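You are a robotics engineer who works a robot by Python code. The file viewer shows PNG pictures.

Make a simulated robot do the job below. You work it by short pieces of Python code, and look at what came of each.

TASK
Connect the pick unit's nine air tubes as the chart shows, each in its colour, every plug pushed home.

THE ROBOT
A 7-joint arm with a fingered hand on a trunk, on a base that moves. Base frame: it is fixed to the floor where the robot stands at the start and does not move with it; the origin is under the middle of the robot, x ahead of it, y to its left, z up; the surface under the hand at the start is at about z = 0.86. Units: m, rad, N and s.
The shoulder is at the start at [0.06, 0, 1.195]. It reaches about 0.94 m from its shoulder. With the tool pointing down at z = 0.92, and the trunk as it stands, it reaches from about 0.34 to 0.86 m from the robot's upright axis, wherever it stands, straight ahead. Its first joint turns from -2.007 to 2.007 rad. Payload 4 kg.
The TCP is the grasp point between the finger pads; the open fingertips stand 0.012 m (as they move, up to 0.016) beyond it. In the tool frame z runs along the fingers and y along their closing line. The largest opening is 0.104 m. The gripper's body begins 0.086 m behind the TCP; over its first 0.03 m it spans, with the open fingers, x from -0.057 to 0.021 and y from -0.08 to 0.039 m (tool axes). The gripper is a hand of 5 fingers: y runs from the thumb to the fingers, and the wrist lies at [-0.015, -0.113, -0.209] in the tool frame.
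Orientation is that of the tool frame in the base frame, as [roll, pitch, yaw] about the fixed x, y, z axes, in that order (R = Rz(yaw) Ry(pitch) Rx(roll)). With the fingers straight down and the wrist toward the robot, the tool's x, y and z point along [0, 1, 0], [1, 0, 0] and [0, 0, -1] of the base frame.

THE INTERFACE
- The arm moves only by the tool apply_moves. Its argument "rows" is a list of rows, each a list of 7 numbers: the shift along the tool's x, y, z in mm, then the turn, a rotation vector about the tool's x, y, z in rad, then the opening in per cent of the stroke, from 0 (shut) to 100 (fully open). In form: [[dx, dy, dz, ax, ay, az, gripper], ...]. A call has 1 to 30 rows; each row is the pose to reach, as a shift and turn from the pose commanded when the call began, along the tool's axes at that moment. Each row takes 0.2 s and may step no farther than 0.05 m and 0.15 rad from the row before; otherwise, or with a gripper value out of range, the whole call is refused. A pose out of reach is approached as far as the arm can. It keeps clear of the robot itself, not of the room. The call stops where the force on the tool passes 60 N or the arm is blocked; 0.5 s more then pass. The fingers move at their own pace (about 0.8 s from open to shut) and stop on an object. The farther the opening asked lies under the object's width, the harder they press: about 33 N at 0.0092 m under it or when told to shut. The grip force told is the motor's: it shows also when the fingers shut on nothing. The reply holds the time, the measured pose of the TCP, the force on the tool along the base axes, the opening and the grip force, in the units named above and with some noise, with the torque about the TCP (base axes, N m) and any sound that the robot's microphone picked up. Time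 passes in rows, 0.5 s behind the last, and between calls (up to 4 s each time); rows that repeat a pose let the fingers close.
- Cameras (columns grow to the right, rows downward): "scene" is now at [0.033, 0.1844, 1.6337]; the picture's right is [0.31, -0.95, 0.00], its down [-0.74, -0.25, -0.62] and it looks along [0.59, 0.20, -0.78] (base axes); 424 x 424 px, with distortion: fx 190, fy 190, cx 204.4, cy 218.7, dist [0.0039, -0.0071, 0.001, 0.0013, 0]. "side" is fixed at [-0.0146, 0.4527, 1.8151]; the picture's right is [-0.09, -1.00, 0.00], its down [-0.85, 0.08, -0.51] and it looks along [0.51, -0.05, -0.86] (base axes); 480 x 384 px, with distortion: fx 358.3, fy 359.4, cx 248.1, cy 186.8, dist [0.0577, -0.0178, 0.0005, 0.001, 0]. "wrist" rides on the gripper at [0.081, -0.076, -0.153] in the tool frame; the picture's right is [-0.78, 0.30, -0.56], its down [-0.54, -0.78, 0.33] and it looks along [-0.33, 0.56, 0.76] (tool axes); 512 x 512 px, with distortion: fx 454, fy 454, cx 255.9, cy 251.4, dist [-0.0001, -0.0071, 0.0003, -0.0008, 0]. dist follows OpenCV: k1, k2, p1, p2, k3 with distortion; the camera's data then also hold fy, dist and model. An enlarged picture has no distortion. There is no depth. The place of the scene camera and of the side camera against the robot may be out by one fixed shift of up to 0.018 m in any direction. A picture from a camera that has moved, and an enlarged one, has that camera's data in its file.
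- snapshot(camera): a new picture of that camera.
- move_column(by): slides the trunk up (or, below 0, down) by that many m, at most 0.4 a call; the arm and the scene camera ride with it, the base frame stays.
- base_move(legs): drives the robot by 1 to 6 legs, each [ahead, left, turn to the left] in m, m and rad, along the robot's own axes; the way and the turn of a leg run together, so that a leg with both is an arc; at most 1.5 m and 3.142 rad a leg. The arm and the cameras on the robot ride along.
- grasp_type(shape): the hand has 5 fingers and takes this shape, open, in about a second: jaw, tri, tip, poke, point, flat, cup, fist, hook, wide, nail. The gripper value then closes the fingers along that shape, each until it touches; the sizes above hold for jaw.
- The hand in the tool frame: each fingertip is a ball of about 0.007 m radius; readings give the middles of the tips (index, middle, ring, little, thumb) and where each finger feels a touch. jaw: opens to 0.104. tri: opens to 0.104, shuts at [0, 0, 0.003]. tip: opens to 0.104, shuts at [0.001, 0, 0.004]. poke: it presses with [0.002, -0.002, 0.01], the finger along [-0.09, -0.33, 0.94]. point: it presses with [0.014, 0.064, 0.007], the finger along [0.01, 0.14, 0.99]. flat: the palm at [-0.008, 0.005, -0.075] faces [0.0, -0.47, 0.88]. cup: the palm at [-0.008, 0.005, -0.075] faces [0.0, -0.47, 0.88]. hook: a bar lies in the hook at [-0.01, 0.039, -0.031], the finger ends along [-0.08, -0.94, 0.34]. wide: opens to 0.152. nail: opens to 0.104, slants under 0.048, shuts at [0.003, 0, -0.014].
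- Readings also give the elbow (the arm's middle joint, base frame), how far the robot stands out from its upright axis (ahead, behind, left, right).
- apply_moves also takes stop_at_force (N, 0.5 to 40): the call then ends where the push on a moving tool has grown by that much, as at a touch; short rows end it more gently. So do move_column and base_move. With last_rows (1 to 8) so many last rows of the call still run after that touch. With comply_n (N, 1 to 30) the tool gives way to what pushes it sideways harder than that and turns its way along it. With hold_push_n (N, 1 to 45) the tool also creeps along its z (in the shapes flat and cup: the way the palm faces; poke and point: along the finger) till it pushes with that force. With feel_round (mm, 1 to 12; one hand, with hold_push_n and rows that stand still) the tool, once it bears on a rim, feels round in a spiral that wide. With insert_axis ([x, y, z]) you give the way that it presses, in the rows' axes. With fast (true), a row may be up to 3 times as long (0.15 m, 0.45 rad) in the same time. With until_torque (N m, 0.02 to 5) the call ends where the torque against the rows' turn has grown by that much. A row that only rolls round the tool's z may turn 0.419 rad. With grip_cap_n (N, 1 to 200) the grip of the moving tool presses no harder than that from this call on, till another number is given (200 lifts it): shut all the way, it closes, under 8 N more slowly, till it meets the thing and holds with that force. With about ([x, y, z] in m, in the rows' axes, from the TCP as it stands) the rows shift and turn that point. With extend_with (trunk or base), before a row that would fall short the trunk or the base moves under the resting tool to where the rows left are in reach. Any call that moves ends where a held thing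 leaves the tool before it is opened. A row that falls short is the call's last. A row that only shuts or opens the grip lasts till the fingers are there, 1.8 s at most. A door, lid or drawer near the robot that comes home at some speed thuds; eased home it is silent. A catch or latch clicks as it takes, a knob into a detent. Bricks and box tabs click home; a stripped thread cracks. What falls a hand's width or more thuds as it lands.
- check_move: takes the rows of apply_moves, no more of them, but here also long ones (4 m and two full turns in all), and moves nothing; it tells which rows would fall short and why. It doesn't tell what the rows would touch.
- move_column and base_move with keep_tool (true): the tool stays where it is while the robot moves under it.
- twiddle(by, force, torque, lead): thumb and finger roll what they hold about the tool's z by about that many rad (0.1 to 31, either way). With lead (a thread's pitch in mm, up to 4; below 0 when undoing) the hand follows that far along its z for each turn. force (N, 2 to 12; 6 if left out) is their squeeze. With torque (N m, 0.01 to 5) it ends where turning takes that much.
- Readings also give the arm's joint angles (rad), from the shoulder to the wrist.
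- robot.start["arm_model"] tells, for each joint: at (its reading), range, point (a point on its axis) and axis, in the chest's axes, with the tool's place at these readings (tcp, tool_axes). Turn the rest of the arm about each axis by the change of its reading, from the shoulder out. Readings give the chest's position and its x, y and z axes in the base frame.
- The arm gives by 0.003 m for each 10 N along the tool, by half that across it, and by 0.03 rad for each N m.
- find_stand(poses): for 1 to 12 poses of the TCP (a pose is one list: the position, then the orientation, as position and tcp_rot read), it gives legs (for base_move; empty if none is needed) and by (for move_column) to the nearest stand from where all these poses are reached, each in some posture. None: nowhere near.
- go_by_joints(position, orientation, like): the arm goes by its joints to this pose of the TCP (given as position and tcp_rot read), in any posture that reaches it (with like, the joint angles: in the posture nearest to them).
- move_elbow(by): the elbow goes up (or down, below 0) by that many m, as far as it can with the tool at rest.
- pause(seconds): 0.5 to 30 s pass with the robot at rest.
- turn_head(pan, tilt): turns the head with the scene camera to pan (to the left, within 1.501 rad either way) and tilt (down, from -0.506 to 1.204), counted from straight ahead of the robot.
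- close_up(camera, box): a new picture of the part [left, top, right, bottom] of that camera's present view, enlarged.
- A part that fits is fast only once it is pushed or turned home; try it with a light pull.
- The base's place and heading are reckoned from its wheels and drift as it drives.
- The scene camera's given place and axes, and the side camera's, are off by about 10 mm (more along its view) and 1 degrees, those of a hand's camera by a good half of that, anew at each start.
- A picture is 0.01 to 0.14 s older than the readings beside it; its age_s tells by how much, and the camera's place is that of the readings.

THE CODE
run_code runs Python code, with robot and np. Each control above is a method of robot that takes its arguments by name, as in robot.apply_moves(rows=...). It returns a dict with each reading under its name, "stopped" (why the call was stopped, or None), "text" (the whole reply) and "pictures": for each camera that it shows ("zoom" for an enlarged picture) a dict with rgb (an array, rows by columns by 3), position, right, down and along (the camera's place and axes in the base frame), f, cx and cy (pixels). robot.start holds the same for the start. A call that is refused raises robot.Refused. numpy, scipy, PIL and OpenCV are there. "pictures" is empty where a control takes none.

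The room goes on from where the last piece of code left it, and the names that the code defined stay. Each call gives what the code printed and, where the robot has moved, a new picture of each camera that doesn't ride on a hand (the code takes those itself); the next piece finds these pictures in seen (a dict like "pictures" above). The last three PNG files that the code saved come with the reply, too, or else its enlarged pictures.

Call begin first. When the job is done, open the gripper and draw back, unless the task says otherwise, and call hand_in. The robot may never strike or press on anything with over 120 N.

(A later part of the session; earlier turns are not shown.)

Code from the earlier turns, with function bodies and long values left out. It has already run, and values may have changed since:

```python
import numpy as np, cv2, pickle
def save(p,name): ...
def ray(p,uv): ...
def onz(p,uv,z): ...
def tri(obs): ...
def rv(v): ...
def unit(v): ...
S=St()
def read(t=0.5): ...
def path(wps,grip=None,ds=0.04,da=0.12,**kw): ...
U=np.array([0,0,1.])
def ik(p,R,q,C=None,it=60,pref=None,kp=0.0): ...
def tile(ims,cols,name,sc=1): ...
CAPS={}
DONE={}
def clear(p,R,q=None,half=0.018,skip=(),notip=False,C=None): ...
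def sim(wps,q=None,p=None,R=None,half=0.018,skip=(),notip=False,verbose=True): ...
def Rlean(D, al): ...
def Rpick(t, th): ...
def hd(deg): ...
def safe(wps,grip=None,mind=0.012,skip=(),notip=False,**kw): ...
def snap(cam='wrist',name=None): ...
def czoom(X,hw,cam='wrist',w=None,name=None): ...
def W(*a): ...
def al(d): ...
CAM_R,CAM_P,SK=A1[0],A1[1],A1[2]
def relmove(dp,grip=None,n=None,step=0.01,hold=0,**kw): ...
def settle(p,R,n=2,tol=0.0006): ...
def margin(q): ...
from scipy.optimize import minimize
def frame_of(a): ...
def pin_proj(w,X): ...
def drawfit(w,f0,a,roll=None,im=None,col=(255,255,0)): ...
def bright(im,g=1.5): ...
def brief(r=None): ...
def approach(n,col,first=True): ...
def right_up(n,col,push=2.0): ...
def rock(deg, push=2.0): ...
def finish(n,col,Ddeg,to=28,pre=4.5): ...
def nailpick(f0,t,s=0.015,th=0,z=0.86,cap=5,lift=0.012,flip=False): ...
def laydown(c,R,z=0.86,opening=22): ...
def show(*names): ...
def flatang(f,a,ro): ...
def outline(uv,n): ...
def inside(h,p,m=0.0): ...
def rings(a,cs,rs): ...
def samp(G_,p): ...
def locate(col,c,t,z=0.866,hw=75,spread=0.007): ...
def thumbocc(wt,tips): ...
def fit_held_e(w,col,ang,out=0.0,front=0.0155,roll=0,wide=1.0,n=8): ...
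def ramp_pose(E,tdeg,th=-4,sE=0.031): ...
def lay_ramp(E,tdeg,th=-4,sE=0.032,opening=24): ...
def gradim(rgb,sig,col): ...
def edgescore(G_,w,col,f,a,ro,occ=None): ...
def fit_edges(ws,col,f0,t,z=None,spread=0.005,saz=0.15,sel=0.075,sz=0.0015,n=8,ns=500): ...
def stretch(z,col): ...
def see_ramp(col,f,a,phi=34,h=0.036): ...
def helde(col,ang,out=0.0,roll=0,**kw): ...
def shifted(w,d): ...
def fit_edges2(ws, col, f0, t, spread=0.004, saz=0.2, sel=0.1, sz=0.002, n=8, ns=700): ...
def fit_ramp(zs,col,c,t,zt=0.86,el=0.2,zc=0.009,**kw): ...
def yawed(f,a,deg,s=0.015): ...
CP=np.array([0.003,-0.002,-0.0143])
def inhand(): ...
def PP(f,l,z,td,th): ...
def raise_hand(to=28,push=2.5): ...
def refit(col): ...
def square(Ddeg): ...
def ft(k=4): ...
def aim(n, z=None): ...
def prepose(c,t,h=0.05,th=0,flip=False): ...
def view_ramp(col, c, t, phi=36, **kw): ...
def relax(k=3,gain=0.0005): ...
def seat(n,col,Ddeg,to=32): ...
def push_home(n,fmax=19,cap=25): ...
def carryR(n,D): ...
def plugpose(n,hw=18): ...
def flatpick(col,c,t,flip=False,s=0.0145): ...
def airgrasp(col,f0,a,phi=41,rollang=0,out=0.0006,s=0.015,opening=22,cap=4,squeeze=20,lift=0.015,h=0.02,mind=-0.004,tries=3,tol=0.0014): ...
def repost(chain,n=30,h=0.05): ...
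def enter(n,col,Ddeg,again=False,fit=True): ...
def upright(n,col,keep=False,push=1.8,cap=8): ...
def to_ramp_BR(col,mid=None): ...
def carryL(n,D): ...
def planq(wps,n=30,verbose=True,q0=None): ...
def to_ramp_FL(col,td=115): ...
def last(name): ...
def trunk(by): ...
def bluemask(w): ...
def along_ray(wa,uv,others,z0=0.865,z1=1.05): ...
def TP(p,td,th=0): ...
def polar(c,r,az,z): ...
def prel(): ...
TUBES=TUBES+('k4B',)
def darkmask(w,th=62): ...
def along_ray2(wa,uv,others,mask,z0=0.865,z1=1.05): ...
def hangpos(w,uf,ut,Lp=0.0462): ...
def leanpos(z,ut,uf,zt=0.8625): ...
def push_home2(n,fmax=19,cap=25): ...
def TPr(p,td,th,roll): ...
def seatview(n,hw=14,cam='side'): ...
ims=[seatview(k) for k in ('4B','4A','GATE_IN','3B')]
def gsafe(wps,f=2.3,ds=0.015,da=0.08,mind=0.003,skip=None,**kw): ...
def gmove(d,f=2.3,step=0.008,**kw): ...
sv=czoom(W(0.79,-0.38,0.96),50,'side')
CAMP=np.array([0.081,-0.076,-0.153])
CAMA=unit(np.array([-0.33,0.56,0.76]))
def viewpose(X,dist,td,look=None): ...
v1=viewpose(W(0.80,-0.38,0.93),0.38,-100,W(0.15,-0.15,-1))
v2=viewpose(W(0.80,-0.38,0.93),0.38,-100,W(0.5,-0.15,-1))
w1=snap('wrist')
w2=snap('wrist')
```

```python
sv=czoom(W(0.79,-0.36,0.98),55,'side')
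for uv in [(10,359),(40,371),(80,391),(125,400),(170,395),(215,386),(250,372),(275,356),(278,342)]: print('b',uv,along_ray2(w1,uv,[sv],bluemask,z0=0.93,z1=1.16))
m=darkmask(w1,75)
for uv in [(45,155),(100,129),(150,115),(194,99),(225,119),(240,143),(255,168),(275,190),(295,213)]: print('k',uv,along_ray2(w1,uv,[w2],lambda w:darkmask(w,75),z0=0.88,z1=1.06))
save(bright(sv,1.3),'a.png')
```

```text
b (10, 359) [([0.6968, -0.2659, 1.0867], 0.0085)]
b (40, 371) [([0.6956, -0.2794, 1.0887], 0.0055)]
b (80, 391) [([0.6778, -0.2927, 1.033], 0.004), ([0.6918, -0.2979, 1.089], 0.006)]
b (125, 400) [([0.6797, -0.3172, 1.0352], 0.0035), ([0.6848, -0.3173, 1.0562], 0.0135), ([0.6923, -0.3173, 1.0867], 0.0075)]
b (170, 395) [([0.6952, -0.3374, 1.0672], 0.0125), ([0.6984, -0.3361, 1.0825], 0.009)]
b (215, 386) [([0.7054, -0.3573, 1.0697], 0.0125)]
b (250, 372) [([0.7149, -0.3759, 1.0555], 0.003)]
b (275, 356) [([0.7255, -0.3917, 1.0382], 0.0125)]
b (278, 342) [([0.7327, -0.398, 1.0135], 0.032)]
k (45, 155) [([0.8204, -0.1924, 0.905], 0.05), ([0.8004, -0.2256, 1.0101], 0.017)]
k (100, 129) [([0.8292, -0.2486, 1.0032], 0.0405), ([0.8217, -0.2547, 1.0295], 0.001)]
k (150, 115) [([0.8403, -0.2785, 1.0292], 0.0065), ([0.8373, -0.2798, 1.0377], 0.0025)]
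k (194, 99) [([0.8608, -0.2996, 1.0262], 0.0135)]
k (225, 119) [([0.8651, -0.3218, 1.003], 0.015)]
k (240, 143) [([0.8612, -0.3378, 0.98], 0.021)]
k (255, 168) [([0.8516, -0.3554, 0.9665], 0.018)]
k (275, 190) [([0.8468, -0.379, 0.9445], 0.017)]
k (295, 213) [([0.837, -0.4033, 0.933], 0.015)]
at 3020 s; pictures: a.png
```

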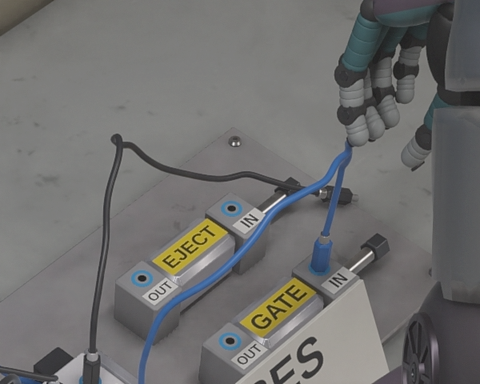

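```python
gmove(0.08*U)
CAPS['b4A']=[(W(*a_),W(*b_),0.003) for a_,b_ in zip(*(lambda P:(P[:-1],P[1:]))([(0.7315,-0.1915,0.95),(0.725,-0.2,1.02),(0.697,-0.266,1.087),(0.692,-0.32,1.087),(0.715,-0.376,1.055),(0.733,-0.398,1.01),(0.733,-0.397,0.95)]))]
def setcap(nm,P): CAPS[nm]=[(W(*a_),W(*b_),0.003) for a_,b_ in zip(P[:-1],P[1:])]
setcap('k4B',[(0.7816,-0.192,0.95),(0.80,-0.226,1.01),(0.84,-0.279,1.03),(0.861,-0.30,1.026),(0.861,-0.338,0.98),(0.837,-0.403,0.933),(0.81,-0.47,0.90)])
D0=dict(DONE); DONE['EJECT_IN']='black'; DONE['EJECT_OUT']='blue'
n='GATE_OUT'
for Dd in (-45,-52,-60,-68,-75,-90,-105,-120,-135,-150):
    out=[]
    for alp,h in ((49,-0.004),(34,-0.012)):
        R=Rlean(hd(Dd),al(alp)); p=SK[n]+(0.027+h)*U-R@CP; q,e=ik(p,R,np.array([0.7,1.4,-0.4,1.3,-1.9,-1.5,1.1]),it=80); out.append((round(margin(q),2),[c for c in clear(p,R,q,half=0.012,skip=TUBES[:-2]+('k4B',)) if c[1].startswith('plug') or c[2] not in ('tip',)][:3]))
    print(Dd,out)
DONE.clear(); DONE.update(D0); print(TUBES)
```

```text
-45 [(0.36, [(-0.0041, 'b4A', 'flange'), (0.0039, 'EJECT_OUT', 'knuckle'), (0.0058, 'EJECT', 'knuckle')]), (0.59, [(-0.016, 'b4A', 'flange'), (0.0089, 'EJECT_OUT', 'knuckle'), (0.0099, 'EJECT', 'knuckle')])]
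-52 [(0.4, [(-0.0163, 'b4A', 'flange'), (0.0032, 'plugGATE_IN', 'flange'), (0.0084, 'EJECT', 'knuckle')]), (0.62, [(-0.0269, 'b4A', 'flange'), (0.0119, 'EJECT', 'knuckle'), (0.0138, 'EJECT_OUT', 'knuckle')])]
-60 [(0.45, [(-0.0261, 'b4A', 'flange'), (-0.0004, 'plugGATE_IN', 'flange'), (0.0109, 'GATE', 'knuckle')]), (0.67, [(-0.0293, 'b4A', 'flange'), (0.0148, 'plugGATE_IN', 'flange'), (0.0152, 'EJECT', 'knuckle')])]
-68 [(0.49, [(-0.0196, 'b4A', 'flange'), (-0.0014, 'plugGATE_IN', 'palm'), (0.0082, 'GATE', 'knuckle')]), (0.71, [(-0.0177, 'b4A', 'flange'), (0.0115, 'plugGATE_IN', 'palm'), (0.0197, 'EJECT', 'knuckle')])]
-75 [(0.54, [(-0.014, 'b4A', 'palm'), (-0.0102, 'plugGATE_IN', 'palm'), (0.0039, 'GATE', 'knuckle')]), (0.75, [(-0.007, 'b4A', 'flange'), (0.009, 'plugGATE_IN', 'palm'), (0.0245, 'EJECT', 'knuckle')])]
-90 [(0.63, [(-0.0086, 'plugGATE_IN', 'palm'), (-0.0077, 'b4A', 'palm'), (0.0003, 'GATE', 'knuckle')]), (0.83, [(0.0004, 'b4A', 'palm'), (0.0008, 'plugGATE_IN', 'palm'), (0.0068, 'GATE', 'knuckle')])]
-105 [(0.71, [(-0.0044, 'plugGATE_IN', 'palm'), (0.0003, 'GATE', 'knuckle'), (0.0005, 'b4A', 'palm')]), (0.79, [(0.0047, 'plugGATE_IN', 'palm'), (0.0056, 'b4A', 'palm'), (0.0068, 'GATE', 'knuckle')])]
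-120 [(0.76, [(0.0003, 'GATE', 'knuckle'), (0.0068, 'plugGATE_IN', 'palm'), (0.0118, 'b4A', 'palm')]), (0.67, [(0.0068, 'GATE', 'knuckle'), (0.0126, 'plugGATE_IN', 'palm'), (0.0132, 'b4A', 'cam')])]
-135 [(0.66, [(0.0003, 'GATE', 'knuckle'), (0.0107, 'GATE_OUT', 'knuckle'), (0.0217, 'GATE_IN', 'knuckle')]), (0.57, [(0.0068, 'GATE', 'knuckle'), (0.0093, 'b4A', 'cam'), (0.0178, 'chart', 'flange')])]
-150 [(0.55, [(-0.0061, 'chart', 'flange'), (0.0056, 'GATE', 'knuckle'), (0.0065, 'GATE_OUT', 'knuckle')]), (0.49, [(-0.0256, 'chart', 'flange'), (0.0077, 'GATE', 'knuckle'), (0.0101, 'b4A', 'cam')])]
('red', 'blue1', 'black1', 'blue2', 'b2A', 'k2B', 'k3B', 'b4A', 'k4B')
at 3023 s; pictures: scene, side
```

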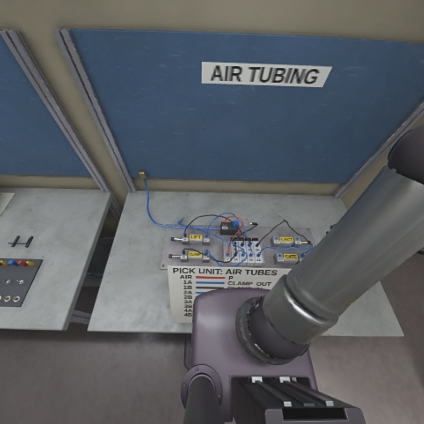

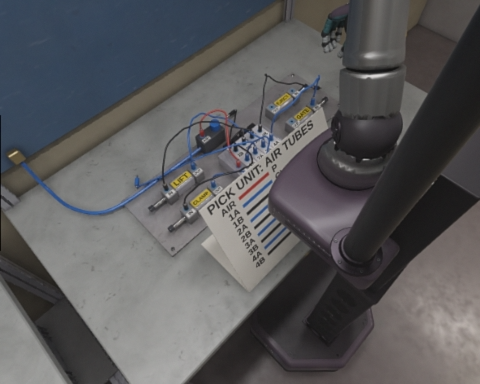

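```python
G0=W(0.8435,-0.388,0.940); td=-110
pg=TPr(G0,td,-10,-14); print(pg[1]@np.array([-0.015,-0.113,-0.209]))
up=lambda P,h:(P[0]-h*P[1][:,2],P[1])
wps=[(W(0.85,-0.39,1.16),pg[1]),up(pg,0.045)]
sim(wps+[pg],skip=('k4B',))
relmove(0*U,grip=22,n=1,hold=2,grip_cap_n=6)
gsafe(wps,skip=('k4B',)); settle(*up(pg,0.045))
gsafe([up(pg,0.004)],ds=0.005,skip=('k4B',),mind=-0.01); brief()
z=czoom(G0,100); im=bright(z,1.3).copy()
for X in (G0,S.p): 
    u,v=pin_proj(z,X[None])[0]; cv2.circle(im,(int(u),int(v)),4,(255,255,0),1)
tile([im,bright(czoom(G0,25,'side'),1.3)],2,'a.png'); print(S.q)
```

```text
[-0.0743 -0.0273  0.2245]
sim err 0.0000 margin 0.71 q [ 0.56  1.13 -0.29  1.55 -1.74 -0.52  1.65] [(0.0362, 'EJECT_IN', 'tip'), (0.0372, 'EJECT', 'tip'), (0.0531, 'rodE', 'tip'), (0.0607, 'b4A', 'flange')]
t 3042.3 p [ 0.8444 -0.3886  0.9451] F [-1.1  0.4  0. ] w 0.0211 gf 0.0 tips [6.3, 17.5, 4.3, 0.1, -18.8, 2.2] 
[ 0.562  1.115 -0.29   1.559 -1.747 -0.518  1.651]
at 3042 s; pictures: scene, side, a.png
```

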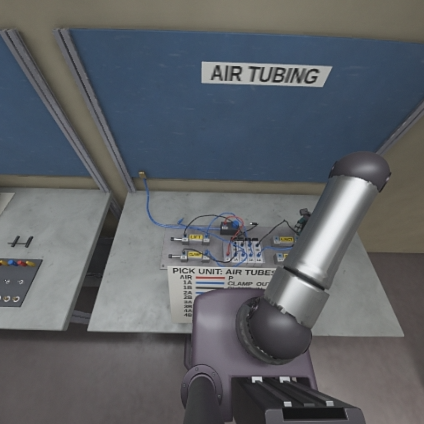

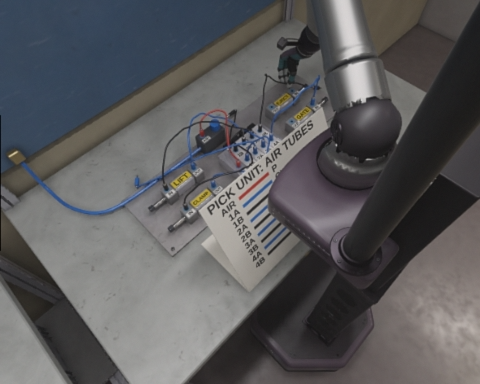

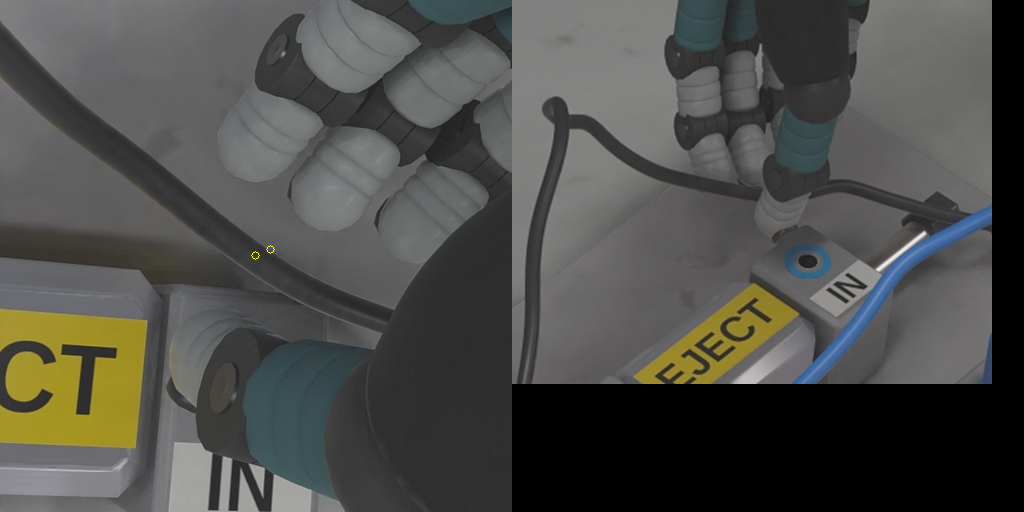

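```python
gmove(0.007*S.R[:,2],step=0.002)
relmove(0*U,grip=0,n=1,hold=6,grip_cap_n=7); brief()
gmove(0.075*U,step=0.01); brief()
gsafe([TP(W(0.895,-0.44,1.01),-72,15)],ds=0.012,da=0.06); brief(); read()
w=snap('wrist'); zs_=czoom(W(0.89,-0.50,0.94),30,'side')
tile([bright(w['rgb'],1.2),bright(zs_,1.4)],2,'a.png')
```

```text
t 3045.6 p [ 0.843  -0.3864  0.9389] F [0.  0.  0.1] w 0.0 gf 7.6 tips [5.8, 4.1, 3.9, 0.0, -7.7, 3.7] 
t 3049.1 p [ 0.8418 -0.3885  1.0152] F [-0.4  0.1  0. ] w 0.0 gf 7.1 tips [6.6, 5.5, 5.5, 0.0, -7.7, 3.7] 
t 3052.7 p [ 0.8956 -0.4385  1.0103] F [-0.6  0.2 -0.2] w 0.0 gf 7.4 tips [6.6, 5.5, 5.5, 0.0, -7.7, 3.7]
at 3053 s; pictures: scene, side, a.png
```

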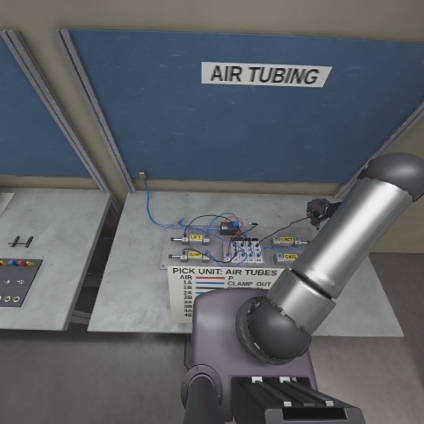

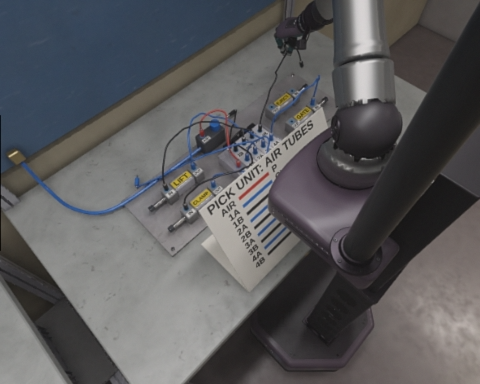

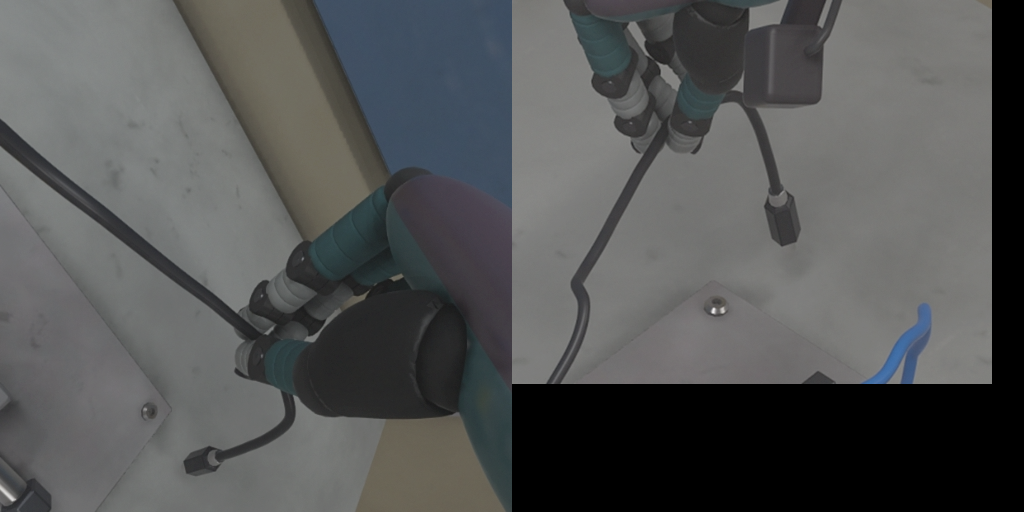

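```python
Xf,e1=tri([(w,(218,457)),(zs_,(265,190))]); Xb,e2=tri([(w,(190,464)),(zs_,(274,237))]); print(Xf,e1,Xb,e2,np.linalg.norm(Xf-Xb))
Xs,e4=tri([(w,(150,411)),(zs_,(204,304))]); print('screw',Xs,e4)
zw=czoom((Xf+Xb)/2,45); zc=czoom((Xf+Xb)/2,14,'scene'); z3=czoom((Xf+Xb)/2,12,'side')
tile([stretch(zw,'black'),bright(zc,1.5),bright(z3,1.5)],3,'a.png')
```

```text
[ 0.8892 -0.5192  0.9295] [np.float64(0.9090518814550906), np.float64(1.0938149397062993)] [ 0.8883 -0.5304  0.8965] [np.float64(0.7767719939749619), np.float64(0.9946007619475942)] 0.03481423186304742
screw [ 0.9029 -0.502   0.8659] [np.float64(0.23979013739937405), np.float64(0.31962824286868224)]
at 3053 s; pictures: a.png
```

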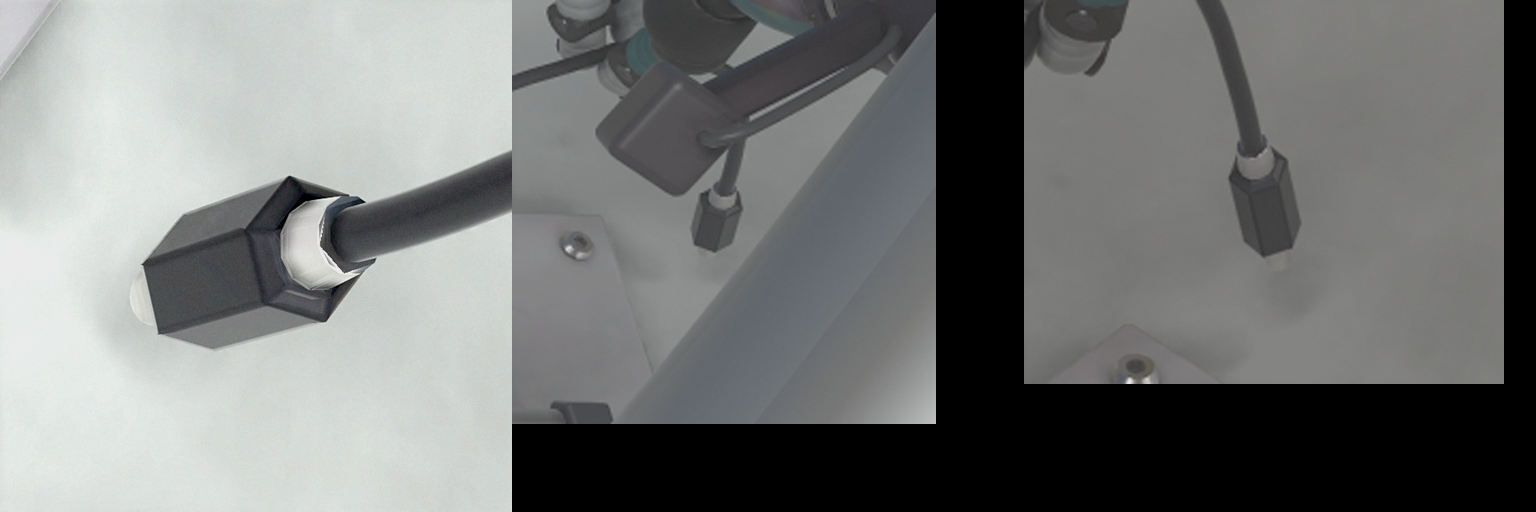

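```python
gsafe([TP(W(0.893,-0.442,0.985),-62,40)],ds=0.01,da=0.05); brief(); read()
w=snap('wrist'); zs_=czoom(W(0.90,-0.53,0.91),22,'side'); zc=czoom(W(0.90,-0.53,0.91),16,'scene')
tile([bright(w['rgb'],1.2),bright(zs_,1.4),bright(zc,1.4)],3,'a.png'); print(S.q)
```

```text
t 3056.0 p [ 0.8929 -0.4415  0.9828] F [0.8 0.6 0.7] w 0.0 gf 6.9 tips [6.6, 5.5, 5.5, 0.0, -7.7, 3.7] 
[ 0.654  1.089 -0.155  1.698 -0.796 -0.709 -0.499]
at 3056 s; pictures: scene, side, a.png
```

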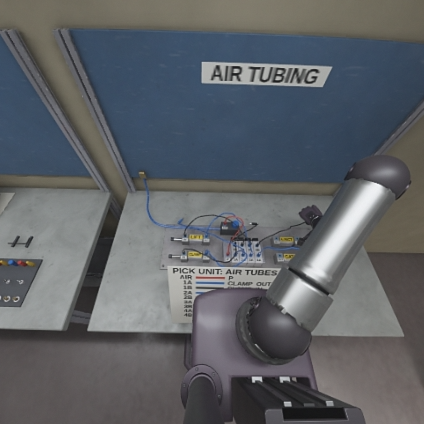

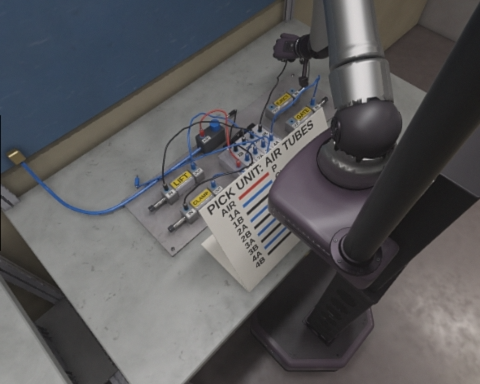

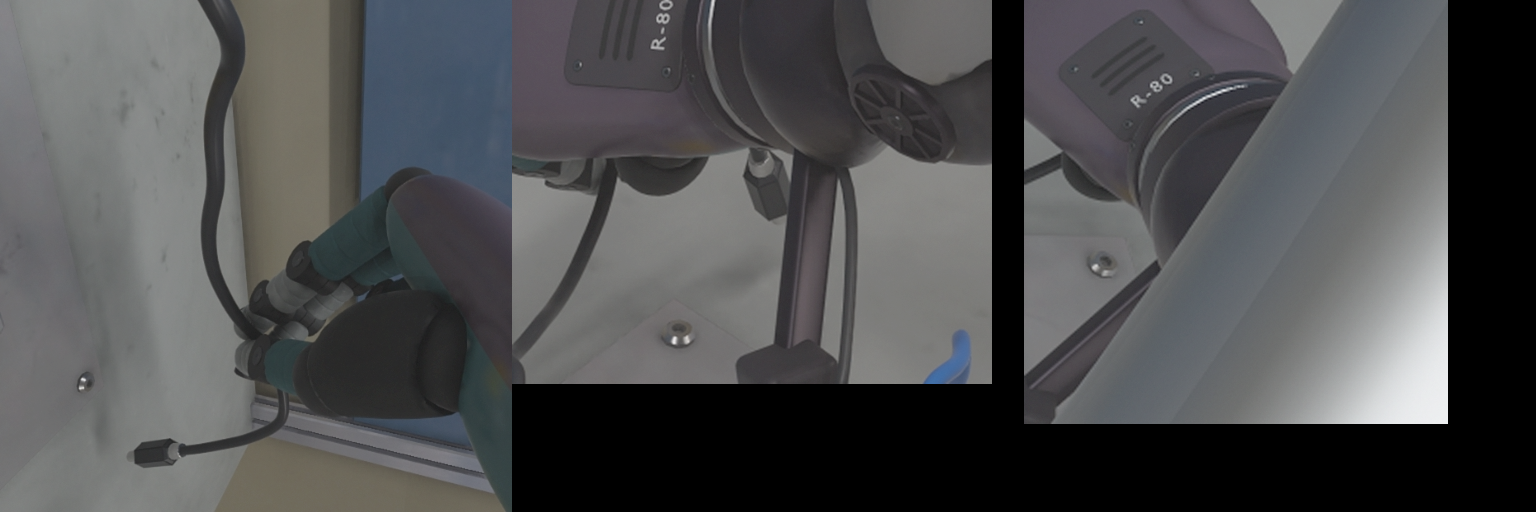

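```python
Xf,e1=tri([(w,(181,451)),(zs_,(248,155))]); Xt,e2=tri([(w,(129,457)),(zs_,(266,222))]); print(Xf,e1,Xt,e2,np.linalg.norm(Xf-Xt),np.linalg.norm(Xf-S.p))
Xs,e4=tri([(w,(87,382)),(zs_,(167,330))]); print('screw',Xs,e4)
o,dv=ray(w,(181,451)); ss=np.arange(0.15,0.4,0.0005); dd=np.linalg.norm(o+ss[:,None]*dv-S.p,axis=1); print('by length',o+ss[np.where(dd<0.113)[0][-1]]*dv)
off=Xf-S.p; pe=W(0.903,-0.5088,0.8725)-off; print(pe); sim([(pe,S.R)],skip=('k4B',)); print(pe+S.R@CAMP)
```

```text
[ 0.8963 -0.5271  0.9291] [np.float64(1.0127492089065984), np.float64(1.5014520619699185)] [ 0.8936 -0.54    0.8949] [np.float64(1.708798654921916), np.float64(2.5594111268009447)] 0.036576916405579044 0.1011058277612579
screw [ 0.9012 -0.4999  0.8689] [np.float64(0.07433381254328204), np.float64(0.12875706126623543)]
by length [ 0.903  -0.5368  0.9236]
[ 0.8994 -0.4231  0.926 ]
sim err 0.0000 margin 0.97 q [ 0.61  1.24 -0.15  1.64 -0.66 -0.76 -0.6 ] [(-0.009, 'b4A', 'flange'), (0.026, 'EJECT_IN', 'thumb'), (0.0368, 'rodE', 'thumb'), (0.0372, 'EJECT', 'thumb')]
[ 0.7569 -0.317   0.9907]
at 3056 s; pictures: none, as the robot has not moved
```

```python
gmove(W(0.009,-0.008,0),step=0.004); gmove(-0.025*U,step=0.004); brief()
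inw=hd(95); p0=S.p.copy()
wps=[(p0+0.046*(np.sin(a_)-np.sin(al(20)))*inw-0.046*(np.cos(al(20))-np.cos(a_))*U,S.R) for a_ in np.radians([35,48,58])]
gsafe(wps,ds=0.005); brief(); read()
z=czoom(W(0.905,-0.53,0.875),55); save(stretch(z,'black'),'a.png')
```

```text
t 3059.8 p [ 0.9017 -0.4511  0.9589] F [-0.1  0.3  0.3] w 0.0 gf 7.5 tips [6.6, 5.5, 5.5, 0.0, -7.7, 3.7] 
t 3062.0 p [ 0.901  -0.4282  0.9404] F [0.3 0.1 0.4] w 0.0 gf 7.1 tips [6.6, 5.5, 5.5, 0.0, -7.7, 3.7]
at 3062 s; pictures: scene, side, a.png
```

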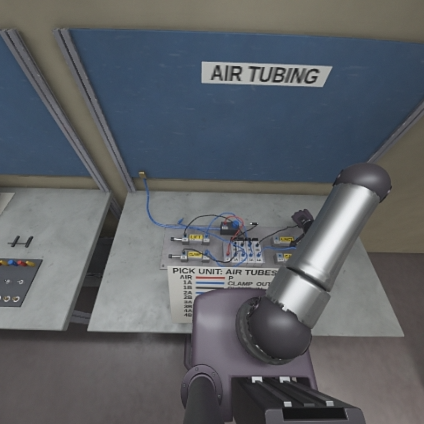

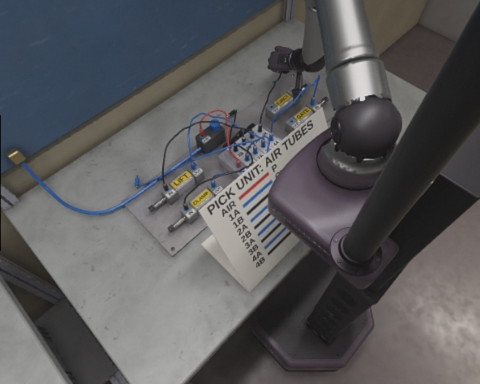

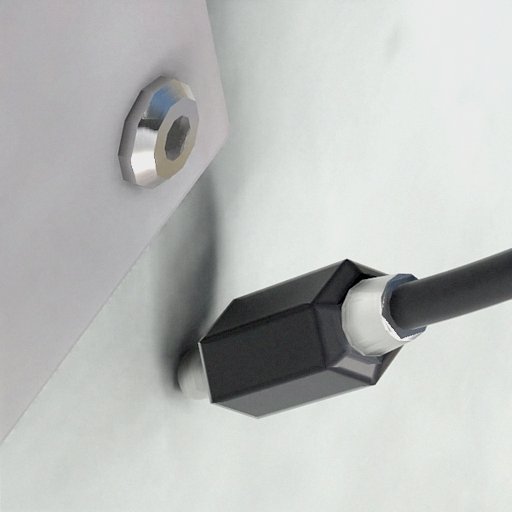

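```python
T,X=leanpos(z,(203,371),(405,305)); print('corner',onz(z,(228,135),0.867))
```

```text
tip [ 0.9079 -0.5475  0.8625] ferrule [ 0.9033 -0.518   0.8976] az -81 el -50 dist pinch 0.0995
corner [ 0.9159 -0.5142  0.867 ]
at 3062 s; pictures: none, as the robot has not moved
```

```python
gmove(W(0,-0.012,0.012),step=0.004); gmove(W(0,-0.011,0.016),step=0.004); gmove(W(0.001,-0.009,0),step=0.004); brief()
gmove(-0.012*U,step=0.004); p0=S.p.copy()
wps=[(p0+W(-0.001,0.011,-0.009),S.R),(p0+W(-0.002,0.021,-0.021),S.R)]
gsafe(wps,ds=0.005); brief(); read()
z=czoom(W(0.905,-0.53,0.875),55); save(stretch(z,'black'),'a.png')
```

```text
t 3066.7 p [ 0.9013 -0.4583  0.9671] F [-0.2  0.8  0.6] w 0.0 gf 7.3 tips [6.6, 5.5, 5.5, 0.0, -7.7, 3.7] 
t 3070.1 p [ 0.8991 -0.4378  0.9358] F [ 0.9 -0.1 -0.7] w 0.0 gf 7.4 tips [6.6, 5.5, 5.5, 0.0, -7.7, 3.7]
at 3071 s; pictures: scene, side, a.png
```

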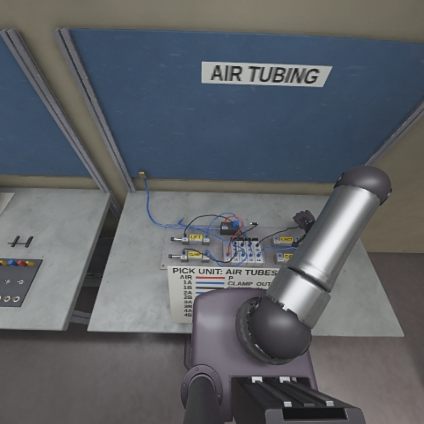

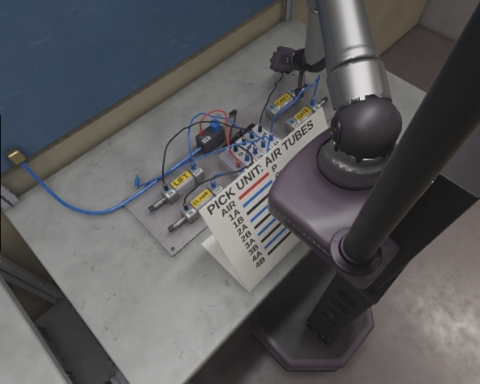

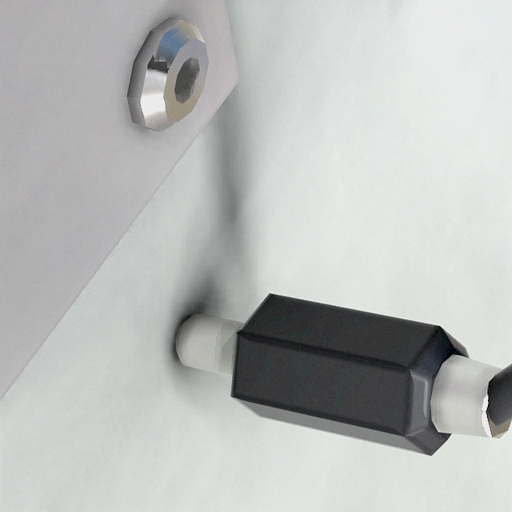

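```python
T,X=leanpos(z,(188,341),(500,401),zt=0.861); print('corner',onz(z,(238,80),0.867))
w=snap('wrist'); save(bright(w['rgb'],1.2),'a.png')
```

```text
tip [ 0.9064 -0.5509  0.861 ] ferrule [ 0.9041 -0.5411  0.9061] az -77 el -77 dist pinch 0.1076
corner [ 0.9177 -0.5168  0.867 ]
at 3071 s; pictures: a.png
```

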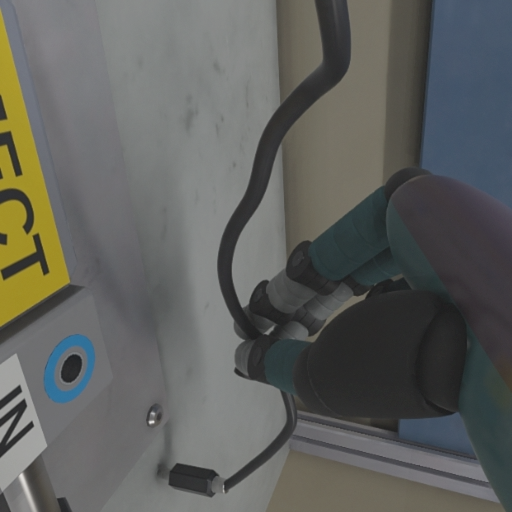

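```python
gmove(0.016*U,step=0.004); gmove(W(0.001,-0.010,0),step=0.004); gmove(-0.013*U,step=0.003); brief()
p0=S.p.copy()
gsafe([TP(p0+W(-0.001,0.012,0.0),-62,38),TP(p0+W(-0.002,0.02,-0.004),-62,33)],ds=0.004,da=0.03); brief(); read()
z=czoom(W(0.905,-0.53,0.878),60); save(stretch(z,'black'),'a.png')
```

```text
t 3075.4 p [ 0.9028 -0.4481  0.9386] F [-0.5  0.4 -1.1] w 0.0 gf 7.0 tips [6.6, 5.5, 5.5, 0.0, -7.7, 3.7] 
t 3077.3 p [ 0.9004 -0.4282  0.9338] F [-0.  -0.4 -1.1] w 0.0 gf 6.7 tips [6.6, 5.5, 5.5, 0.0, -7.7, 3.7]
at 3078 s; pictures: scene, side, a.png
```

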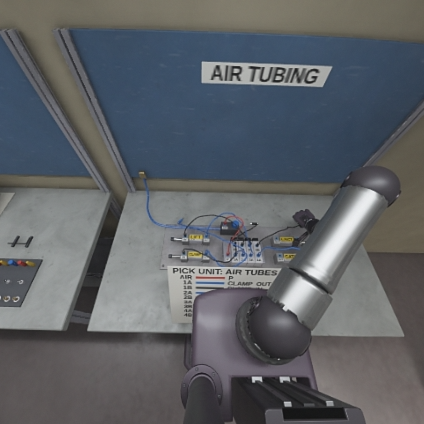

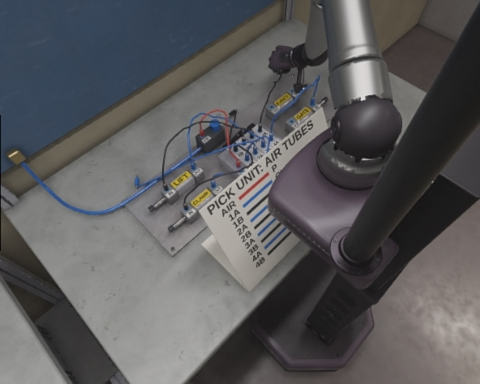

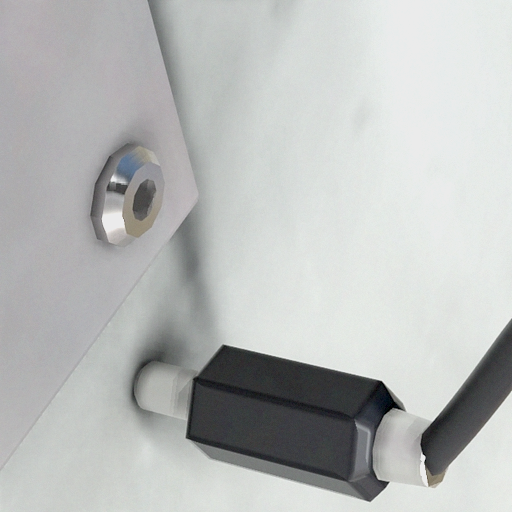

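```python
T,X=leanpos(z,(146,386),(432,452),zt=0.861); print('corner',onz(z,(198,198),0.867))
print(hangpos(z,(432,452),(142,386)))
zs_=czoom(W(0.90,-0.53,0.89),16,'side'); zc=czoom(W(0.90,-0.53,0.89),12,'scene')
tile([bright(zs_,1.4),bright(zc,1.4),bright(snap('wrist')['rgb'],1.2)],3,'a.png')
```

```text
tip [ 0.9018 -0.5362  0.861 ] ferrule [ 0.8998 -0.5293  0.9066] az -74 el -81 dist pinch 0.1045
corner [ 0.9143 -0.5136  0.867 ]
(array([ 0.9127, -0.5479,  0.8969]), array([ 0.9105, -0.5494,  0.8509]))
at 3078 s; pictures: a.png
```

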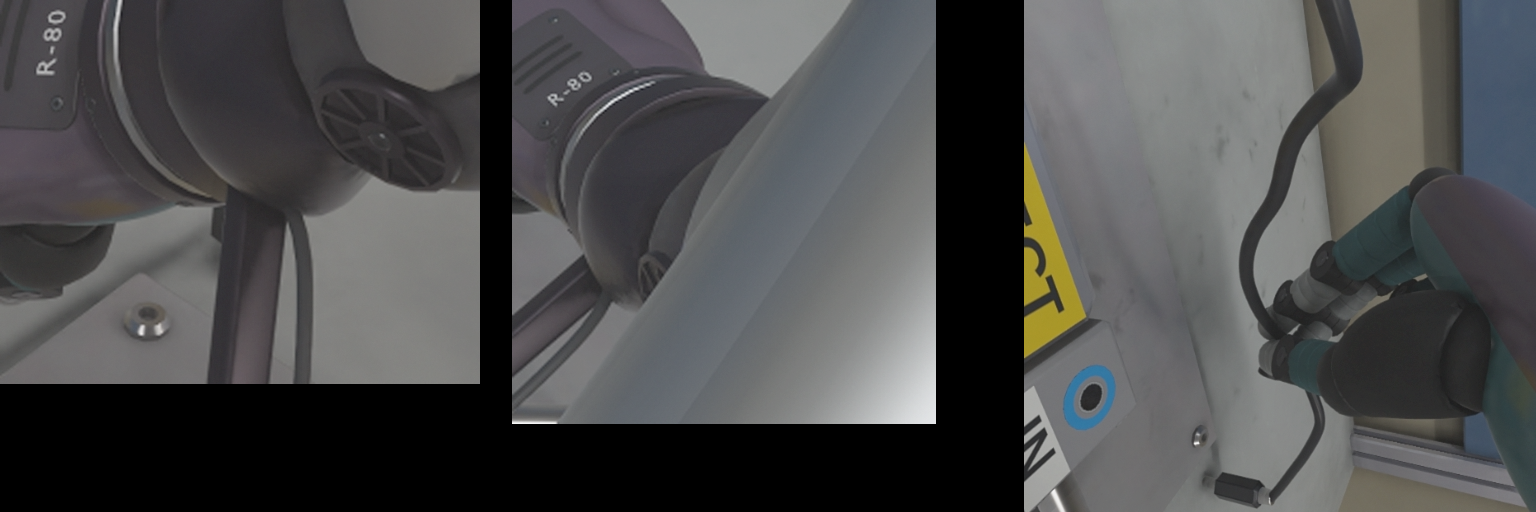

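```python
def fit_single(z,col,f0,a0,n=6):
    o,dv=ray(z,pin_proj(z,(f0-0.015*a0)[None])[0]); b,c=frame_of(dv)
    def un(x):
        bb,cc=frame_of(a0); a=unit(a0+0.06*x[3]*bb+0.06*x[4]*cc); m=f0-0.015*a0+0.001*(x[0]*b+x[1]*c)+0.006*x[2]*dv
        return m+0.015*a,a,x[5]*0.15
    rng=np.random.default_rng(0); st=[rng.normal(0,1,6)*[1,1,2.5,2.5,2.5,3]*(i>0) for i in range(700)]
    for sig,keep,h in ((6,n,1.2),(3,4,0.7),(1.4,3,0.3)):
        G_=gradim(z['rgb'],sig,col); cost=lambda x:-edgescore(G_,z,col,*un(x))
        st=sorted(st,key=cost)[:keep]
        rs=sorted((minimize(cost,x,method='Nelder-Mead',options=dict(initial_simplex=np.vstack([x,x+np.eye(6)*h]),xatol=0.03,fatol=5e-4,maxfev=500)) for x in st),key=lambda r:r.fun); st=[r.x for r in rs]
    for r in rs:
        f,a,ro=un(r.x); print('score %.2f tip'%-r.fun,f+0.012*a,'ferrule',f-0.0342*a,'az %.0f el %.0f'%(np.degrees(np.arctan2(a[1],a[0])),np.degrees(np.arcsin(a[2]))),'pinch %.3f'%np.linalg.norm(f-0.0342*a-S.p))
    f,a,ro=un(st[0]); return f,a,drawfit(z,f,a,ro,stretch(z,col))
a0=unit(T-X); f_,a_,im=fit_single(z,'black',T-0.012*a0,a0); save(im,'a.png')
```

```text
score 1.02 tip [ 0.9043 -0.5397  0.8578] ferrule [ 0.9044 -0.536   0.9038] az -91 el -85 pinch 0.112
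score 0.96 tip [ 0.9053 -0.5412  0.8554] ferrule [ 0.9088 -0.5425  0.9015] az 159 el -85 pinch 0.119
score 0.95 tip [ 0.9042 -0.5397  0.8567] ferrule [ 0.9072 -0.5401  0.9028] az 172 el -86 pinch 0.116
at 3078 s; pictures: a.png
```

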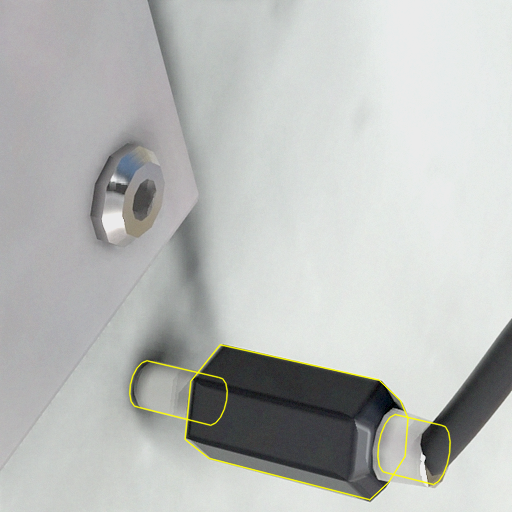

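```python
gmove(0.010*U,step=0.004); gmove(W(0.004,-0.020,0),step=0.004); gmove(-0.012*U,step=0.003); brief()
p0=S.p.copy()
gsafe([TP(p0+W(0,0.0,0.0),-62,28),TP(p0+W(-0.001,0.011,-0.002),-62,24),TP(p0+W(-0.002,0.02,-0.006),-62,21)],ds=0.004,da=0.03); brief(); read()
z=czoom(W(0.905,-0.53,0.878),60); save(stretch(z,'black'),'a.png')
```

```text
t 3081.7 p [ 0.905  -0.4497  0.9334] F [ 0.6  0.5 -0.1] w 0.0 gf 7.4 tips [6.6, 5.5, 5.5, 0.0, -7.7, 3.7] 
t 3084.2 p [ 0.9023 -0.4272  0.9264] F [0.2 0.8 0.2] w 0.0 gf 7.5 tips [6.6, 5.5, 5.5, 0.0, -7.7, 3.7]
at 3085 s; pictures: scene, side, a.png
```

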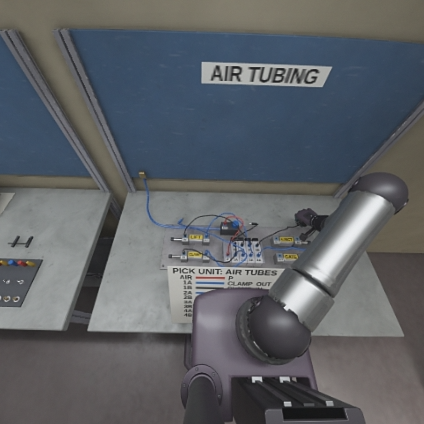

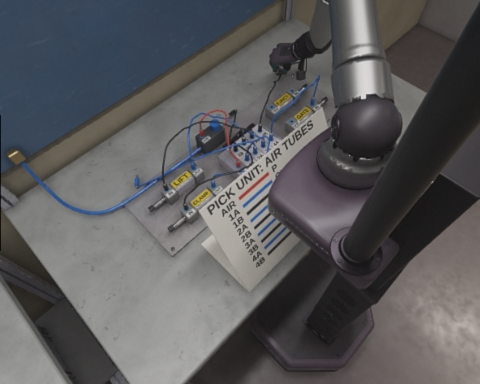

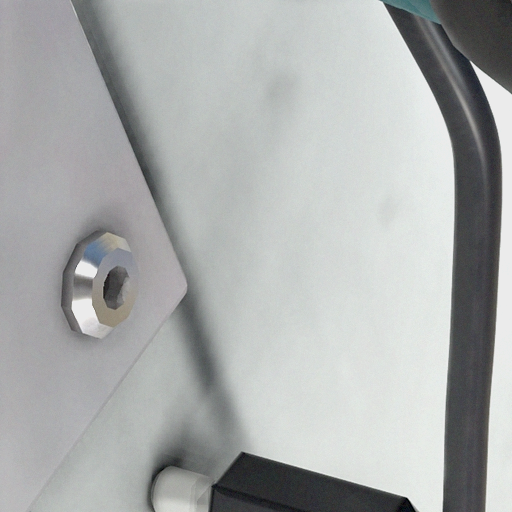

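```python
gsafe([TP(W(0.90,-0.44,0.975),-66,20)],ds=0.008,da=0.04)
relmove(0*U,n=1,hold=2,grip_cap_n=3)
r=path([TP(W(0.912,-0.487,0.972),-66,20)],ds=0.003,stop_at_force=2.0); brief(); read()
w=snap('wrist'); zs_=czoom(W(0.90,-0.52,0.94),30,'side')
tile([bright(w['rgb'],1.2),bright(zs_,1.4),seatview('4B')],3,'a.png')
```

```text
STOPPED stopped in row 11: touch
t 3091.4 p [ 0.9042 -0.465   0.9744] F [-0.   1.8  0.3] w 0.0 gf 2.6 tips [6.7, 3.6, 5.1, 0.0, -7.7, 3.7]
at 3092 s; pictures: scene, side, a.png
```

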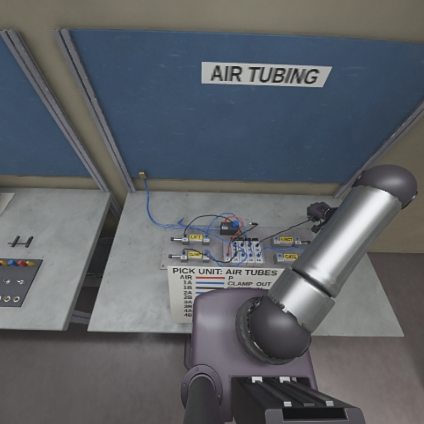

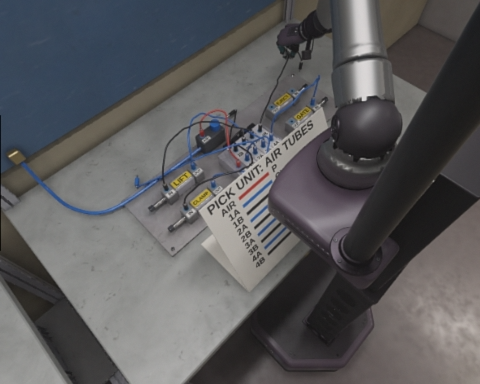

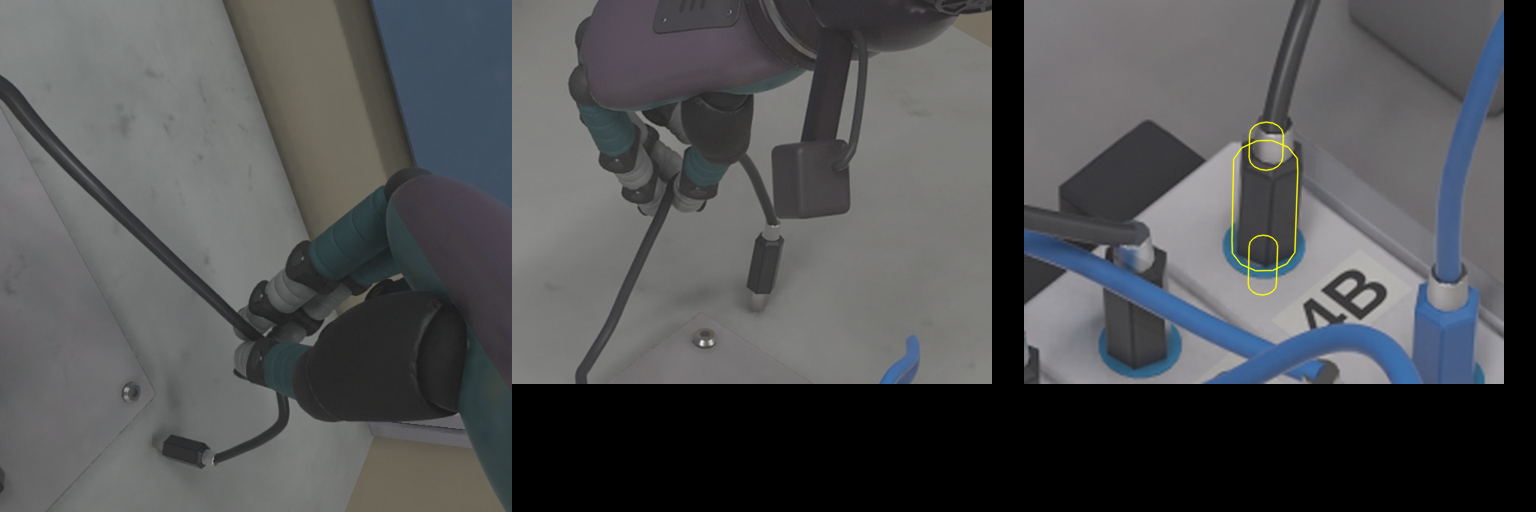

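```python
relmove(0*U,n=1,hold=1,grip_cap_n=7)
r=path([TP(W(0.902,-0.455,0.985),-66,20)],ds=0.004); 
gsafe([TP(W(0.903,-0.456,0.99),-62,45)],ds=0.006,da=0.04); brief(); read()
z=czoom(W(0.905,-0.55,0.90),75); w=snap('wrist'); zs_=czoom(W(0.90,-0.53,0.91),22,'side')
tile([stretch(z,'black'),bright(w['rgb'],1.2),bright(zs_,1.4)],3,'a.png')
```

```text
t 3096.9 p [ 0.9032 -0.454   0.9882] F [0.4 0.6 0. ] w 0.0 gf 7.3 tips [7.9, 4.6, 4.7, 0.3, -8.1, 4.0]
at 3098 s; pictures: scene, side, a.png
```

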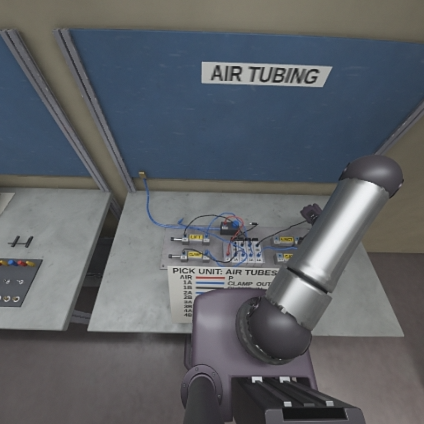

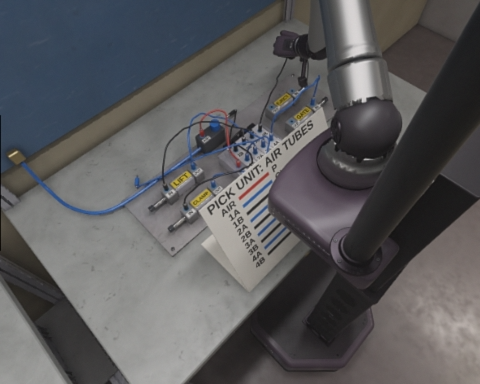

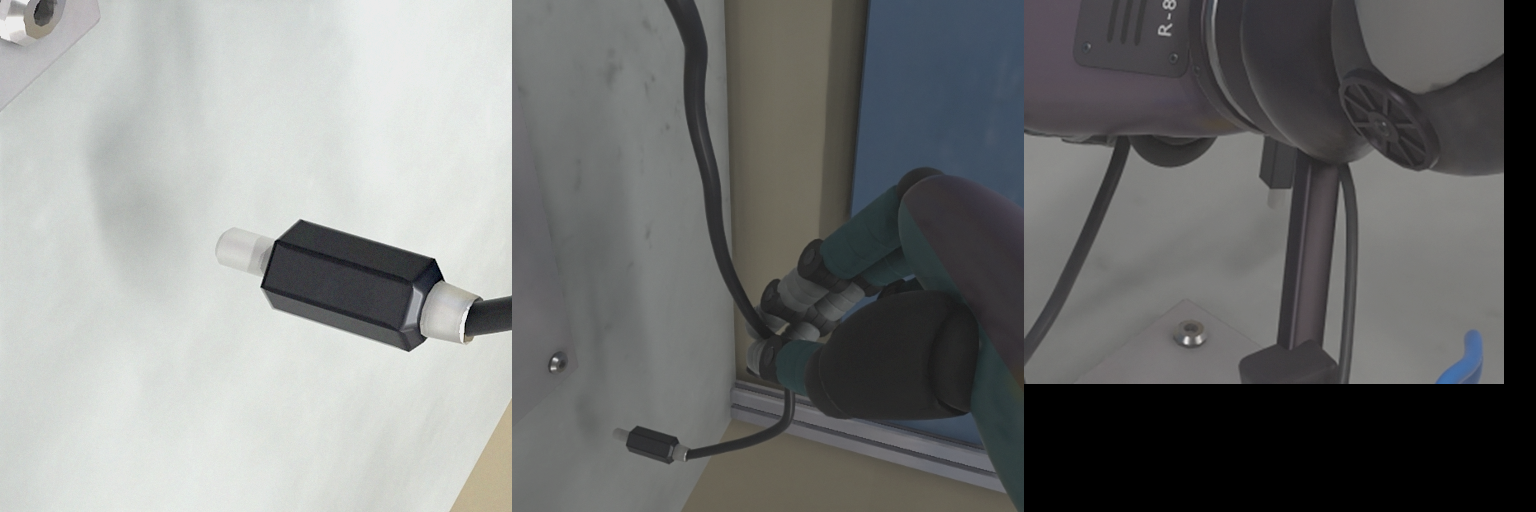

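```python
Xf,Xt=hangpos(z,(472,320),(220,245)); print(Xf,Xt)
print(tri([(z,(220,245)),(zs_,(252,206))]))
f_,a_,im=fit_single(z,'black',Xt+0.012*U,-U); save(im,'a.png')
```

```text
[ 0.9057 -0.5444  0.9398] [ 0.9053 -0.5447  0.8936]
(array([ 0.9016, -0.54  ,  0.897 ]), [np.float64(1.73830893457631), np.float64(0.7452672972597632)])
score 0.99 tip [ 0.9115 -0.5527  0.886 ] ferrule [ 0.9178 -0.5612  0.931 ] az 127 el -77 pinch 0.123
score 0.96 tip [ 0.9086 -0.5486  0.8878] ferrule [ 0.9168 -0.5598  0.9318] az 126 el -72 pinch 0.121
score 0.93 tip [ 0.9065 -0.5458  0.8897] ferrule [ 0.9162 -0.559   0.9329] az 126 el -69 pinch 0.120
at 3098 s; pictures: a.png
```

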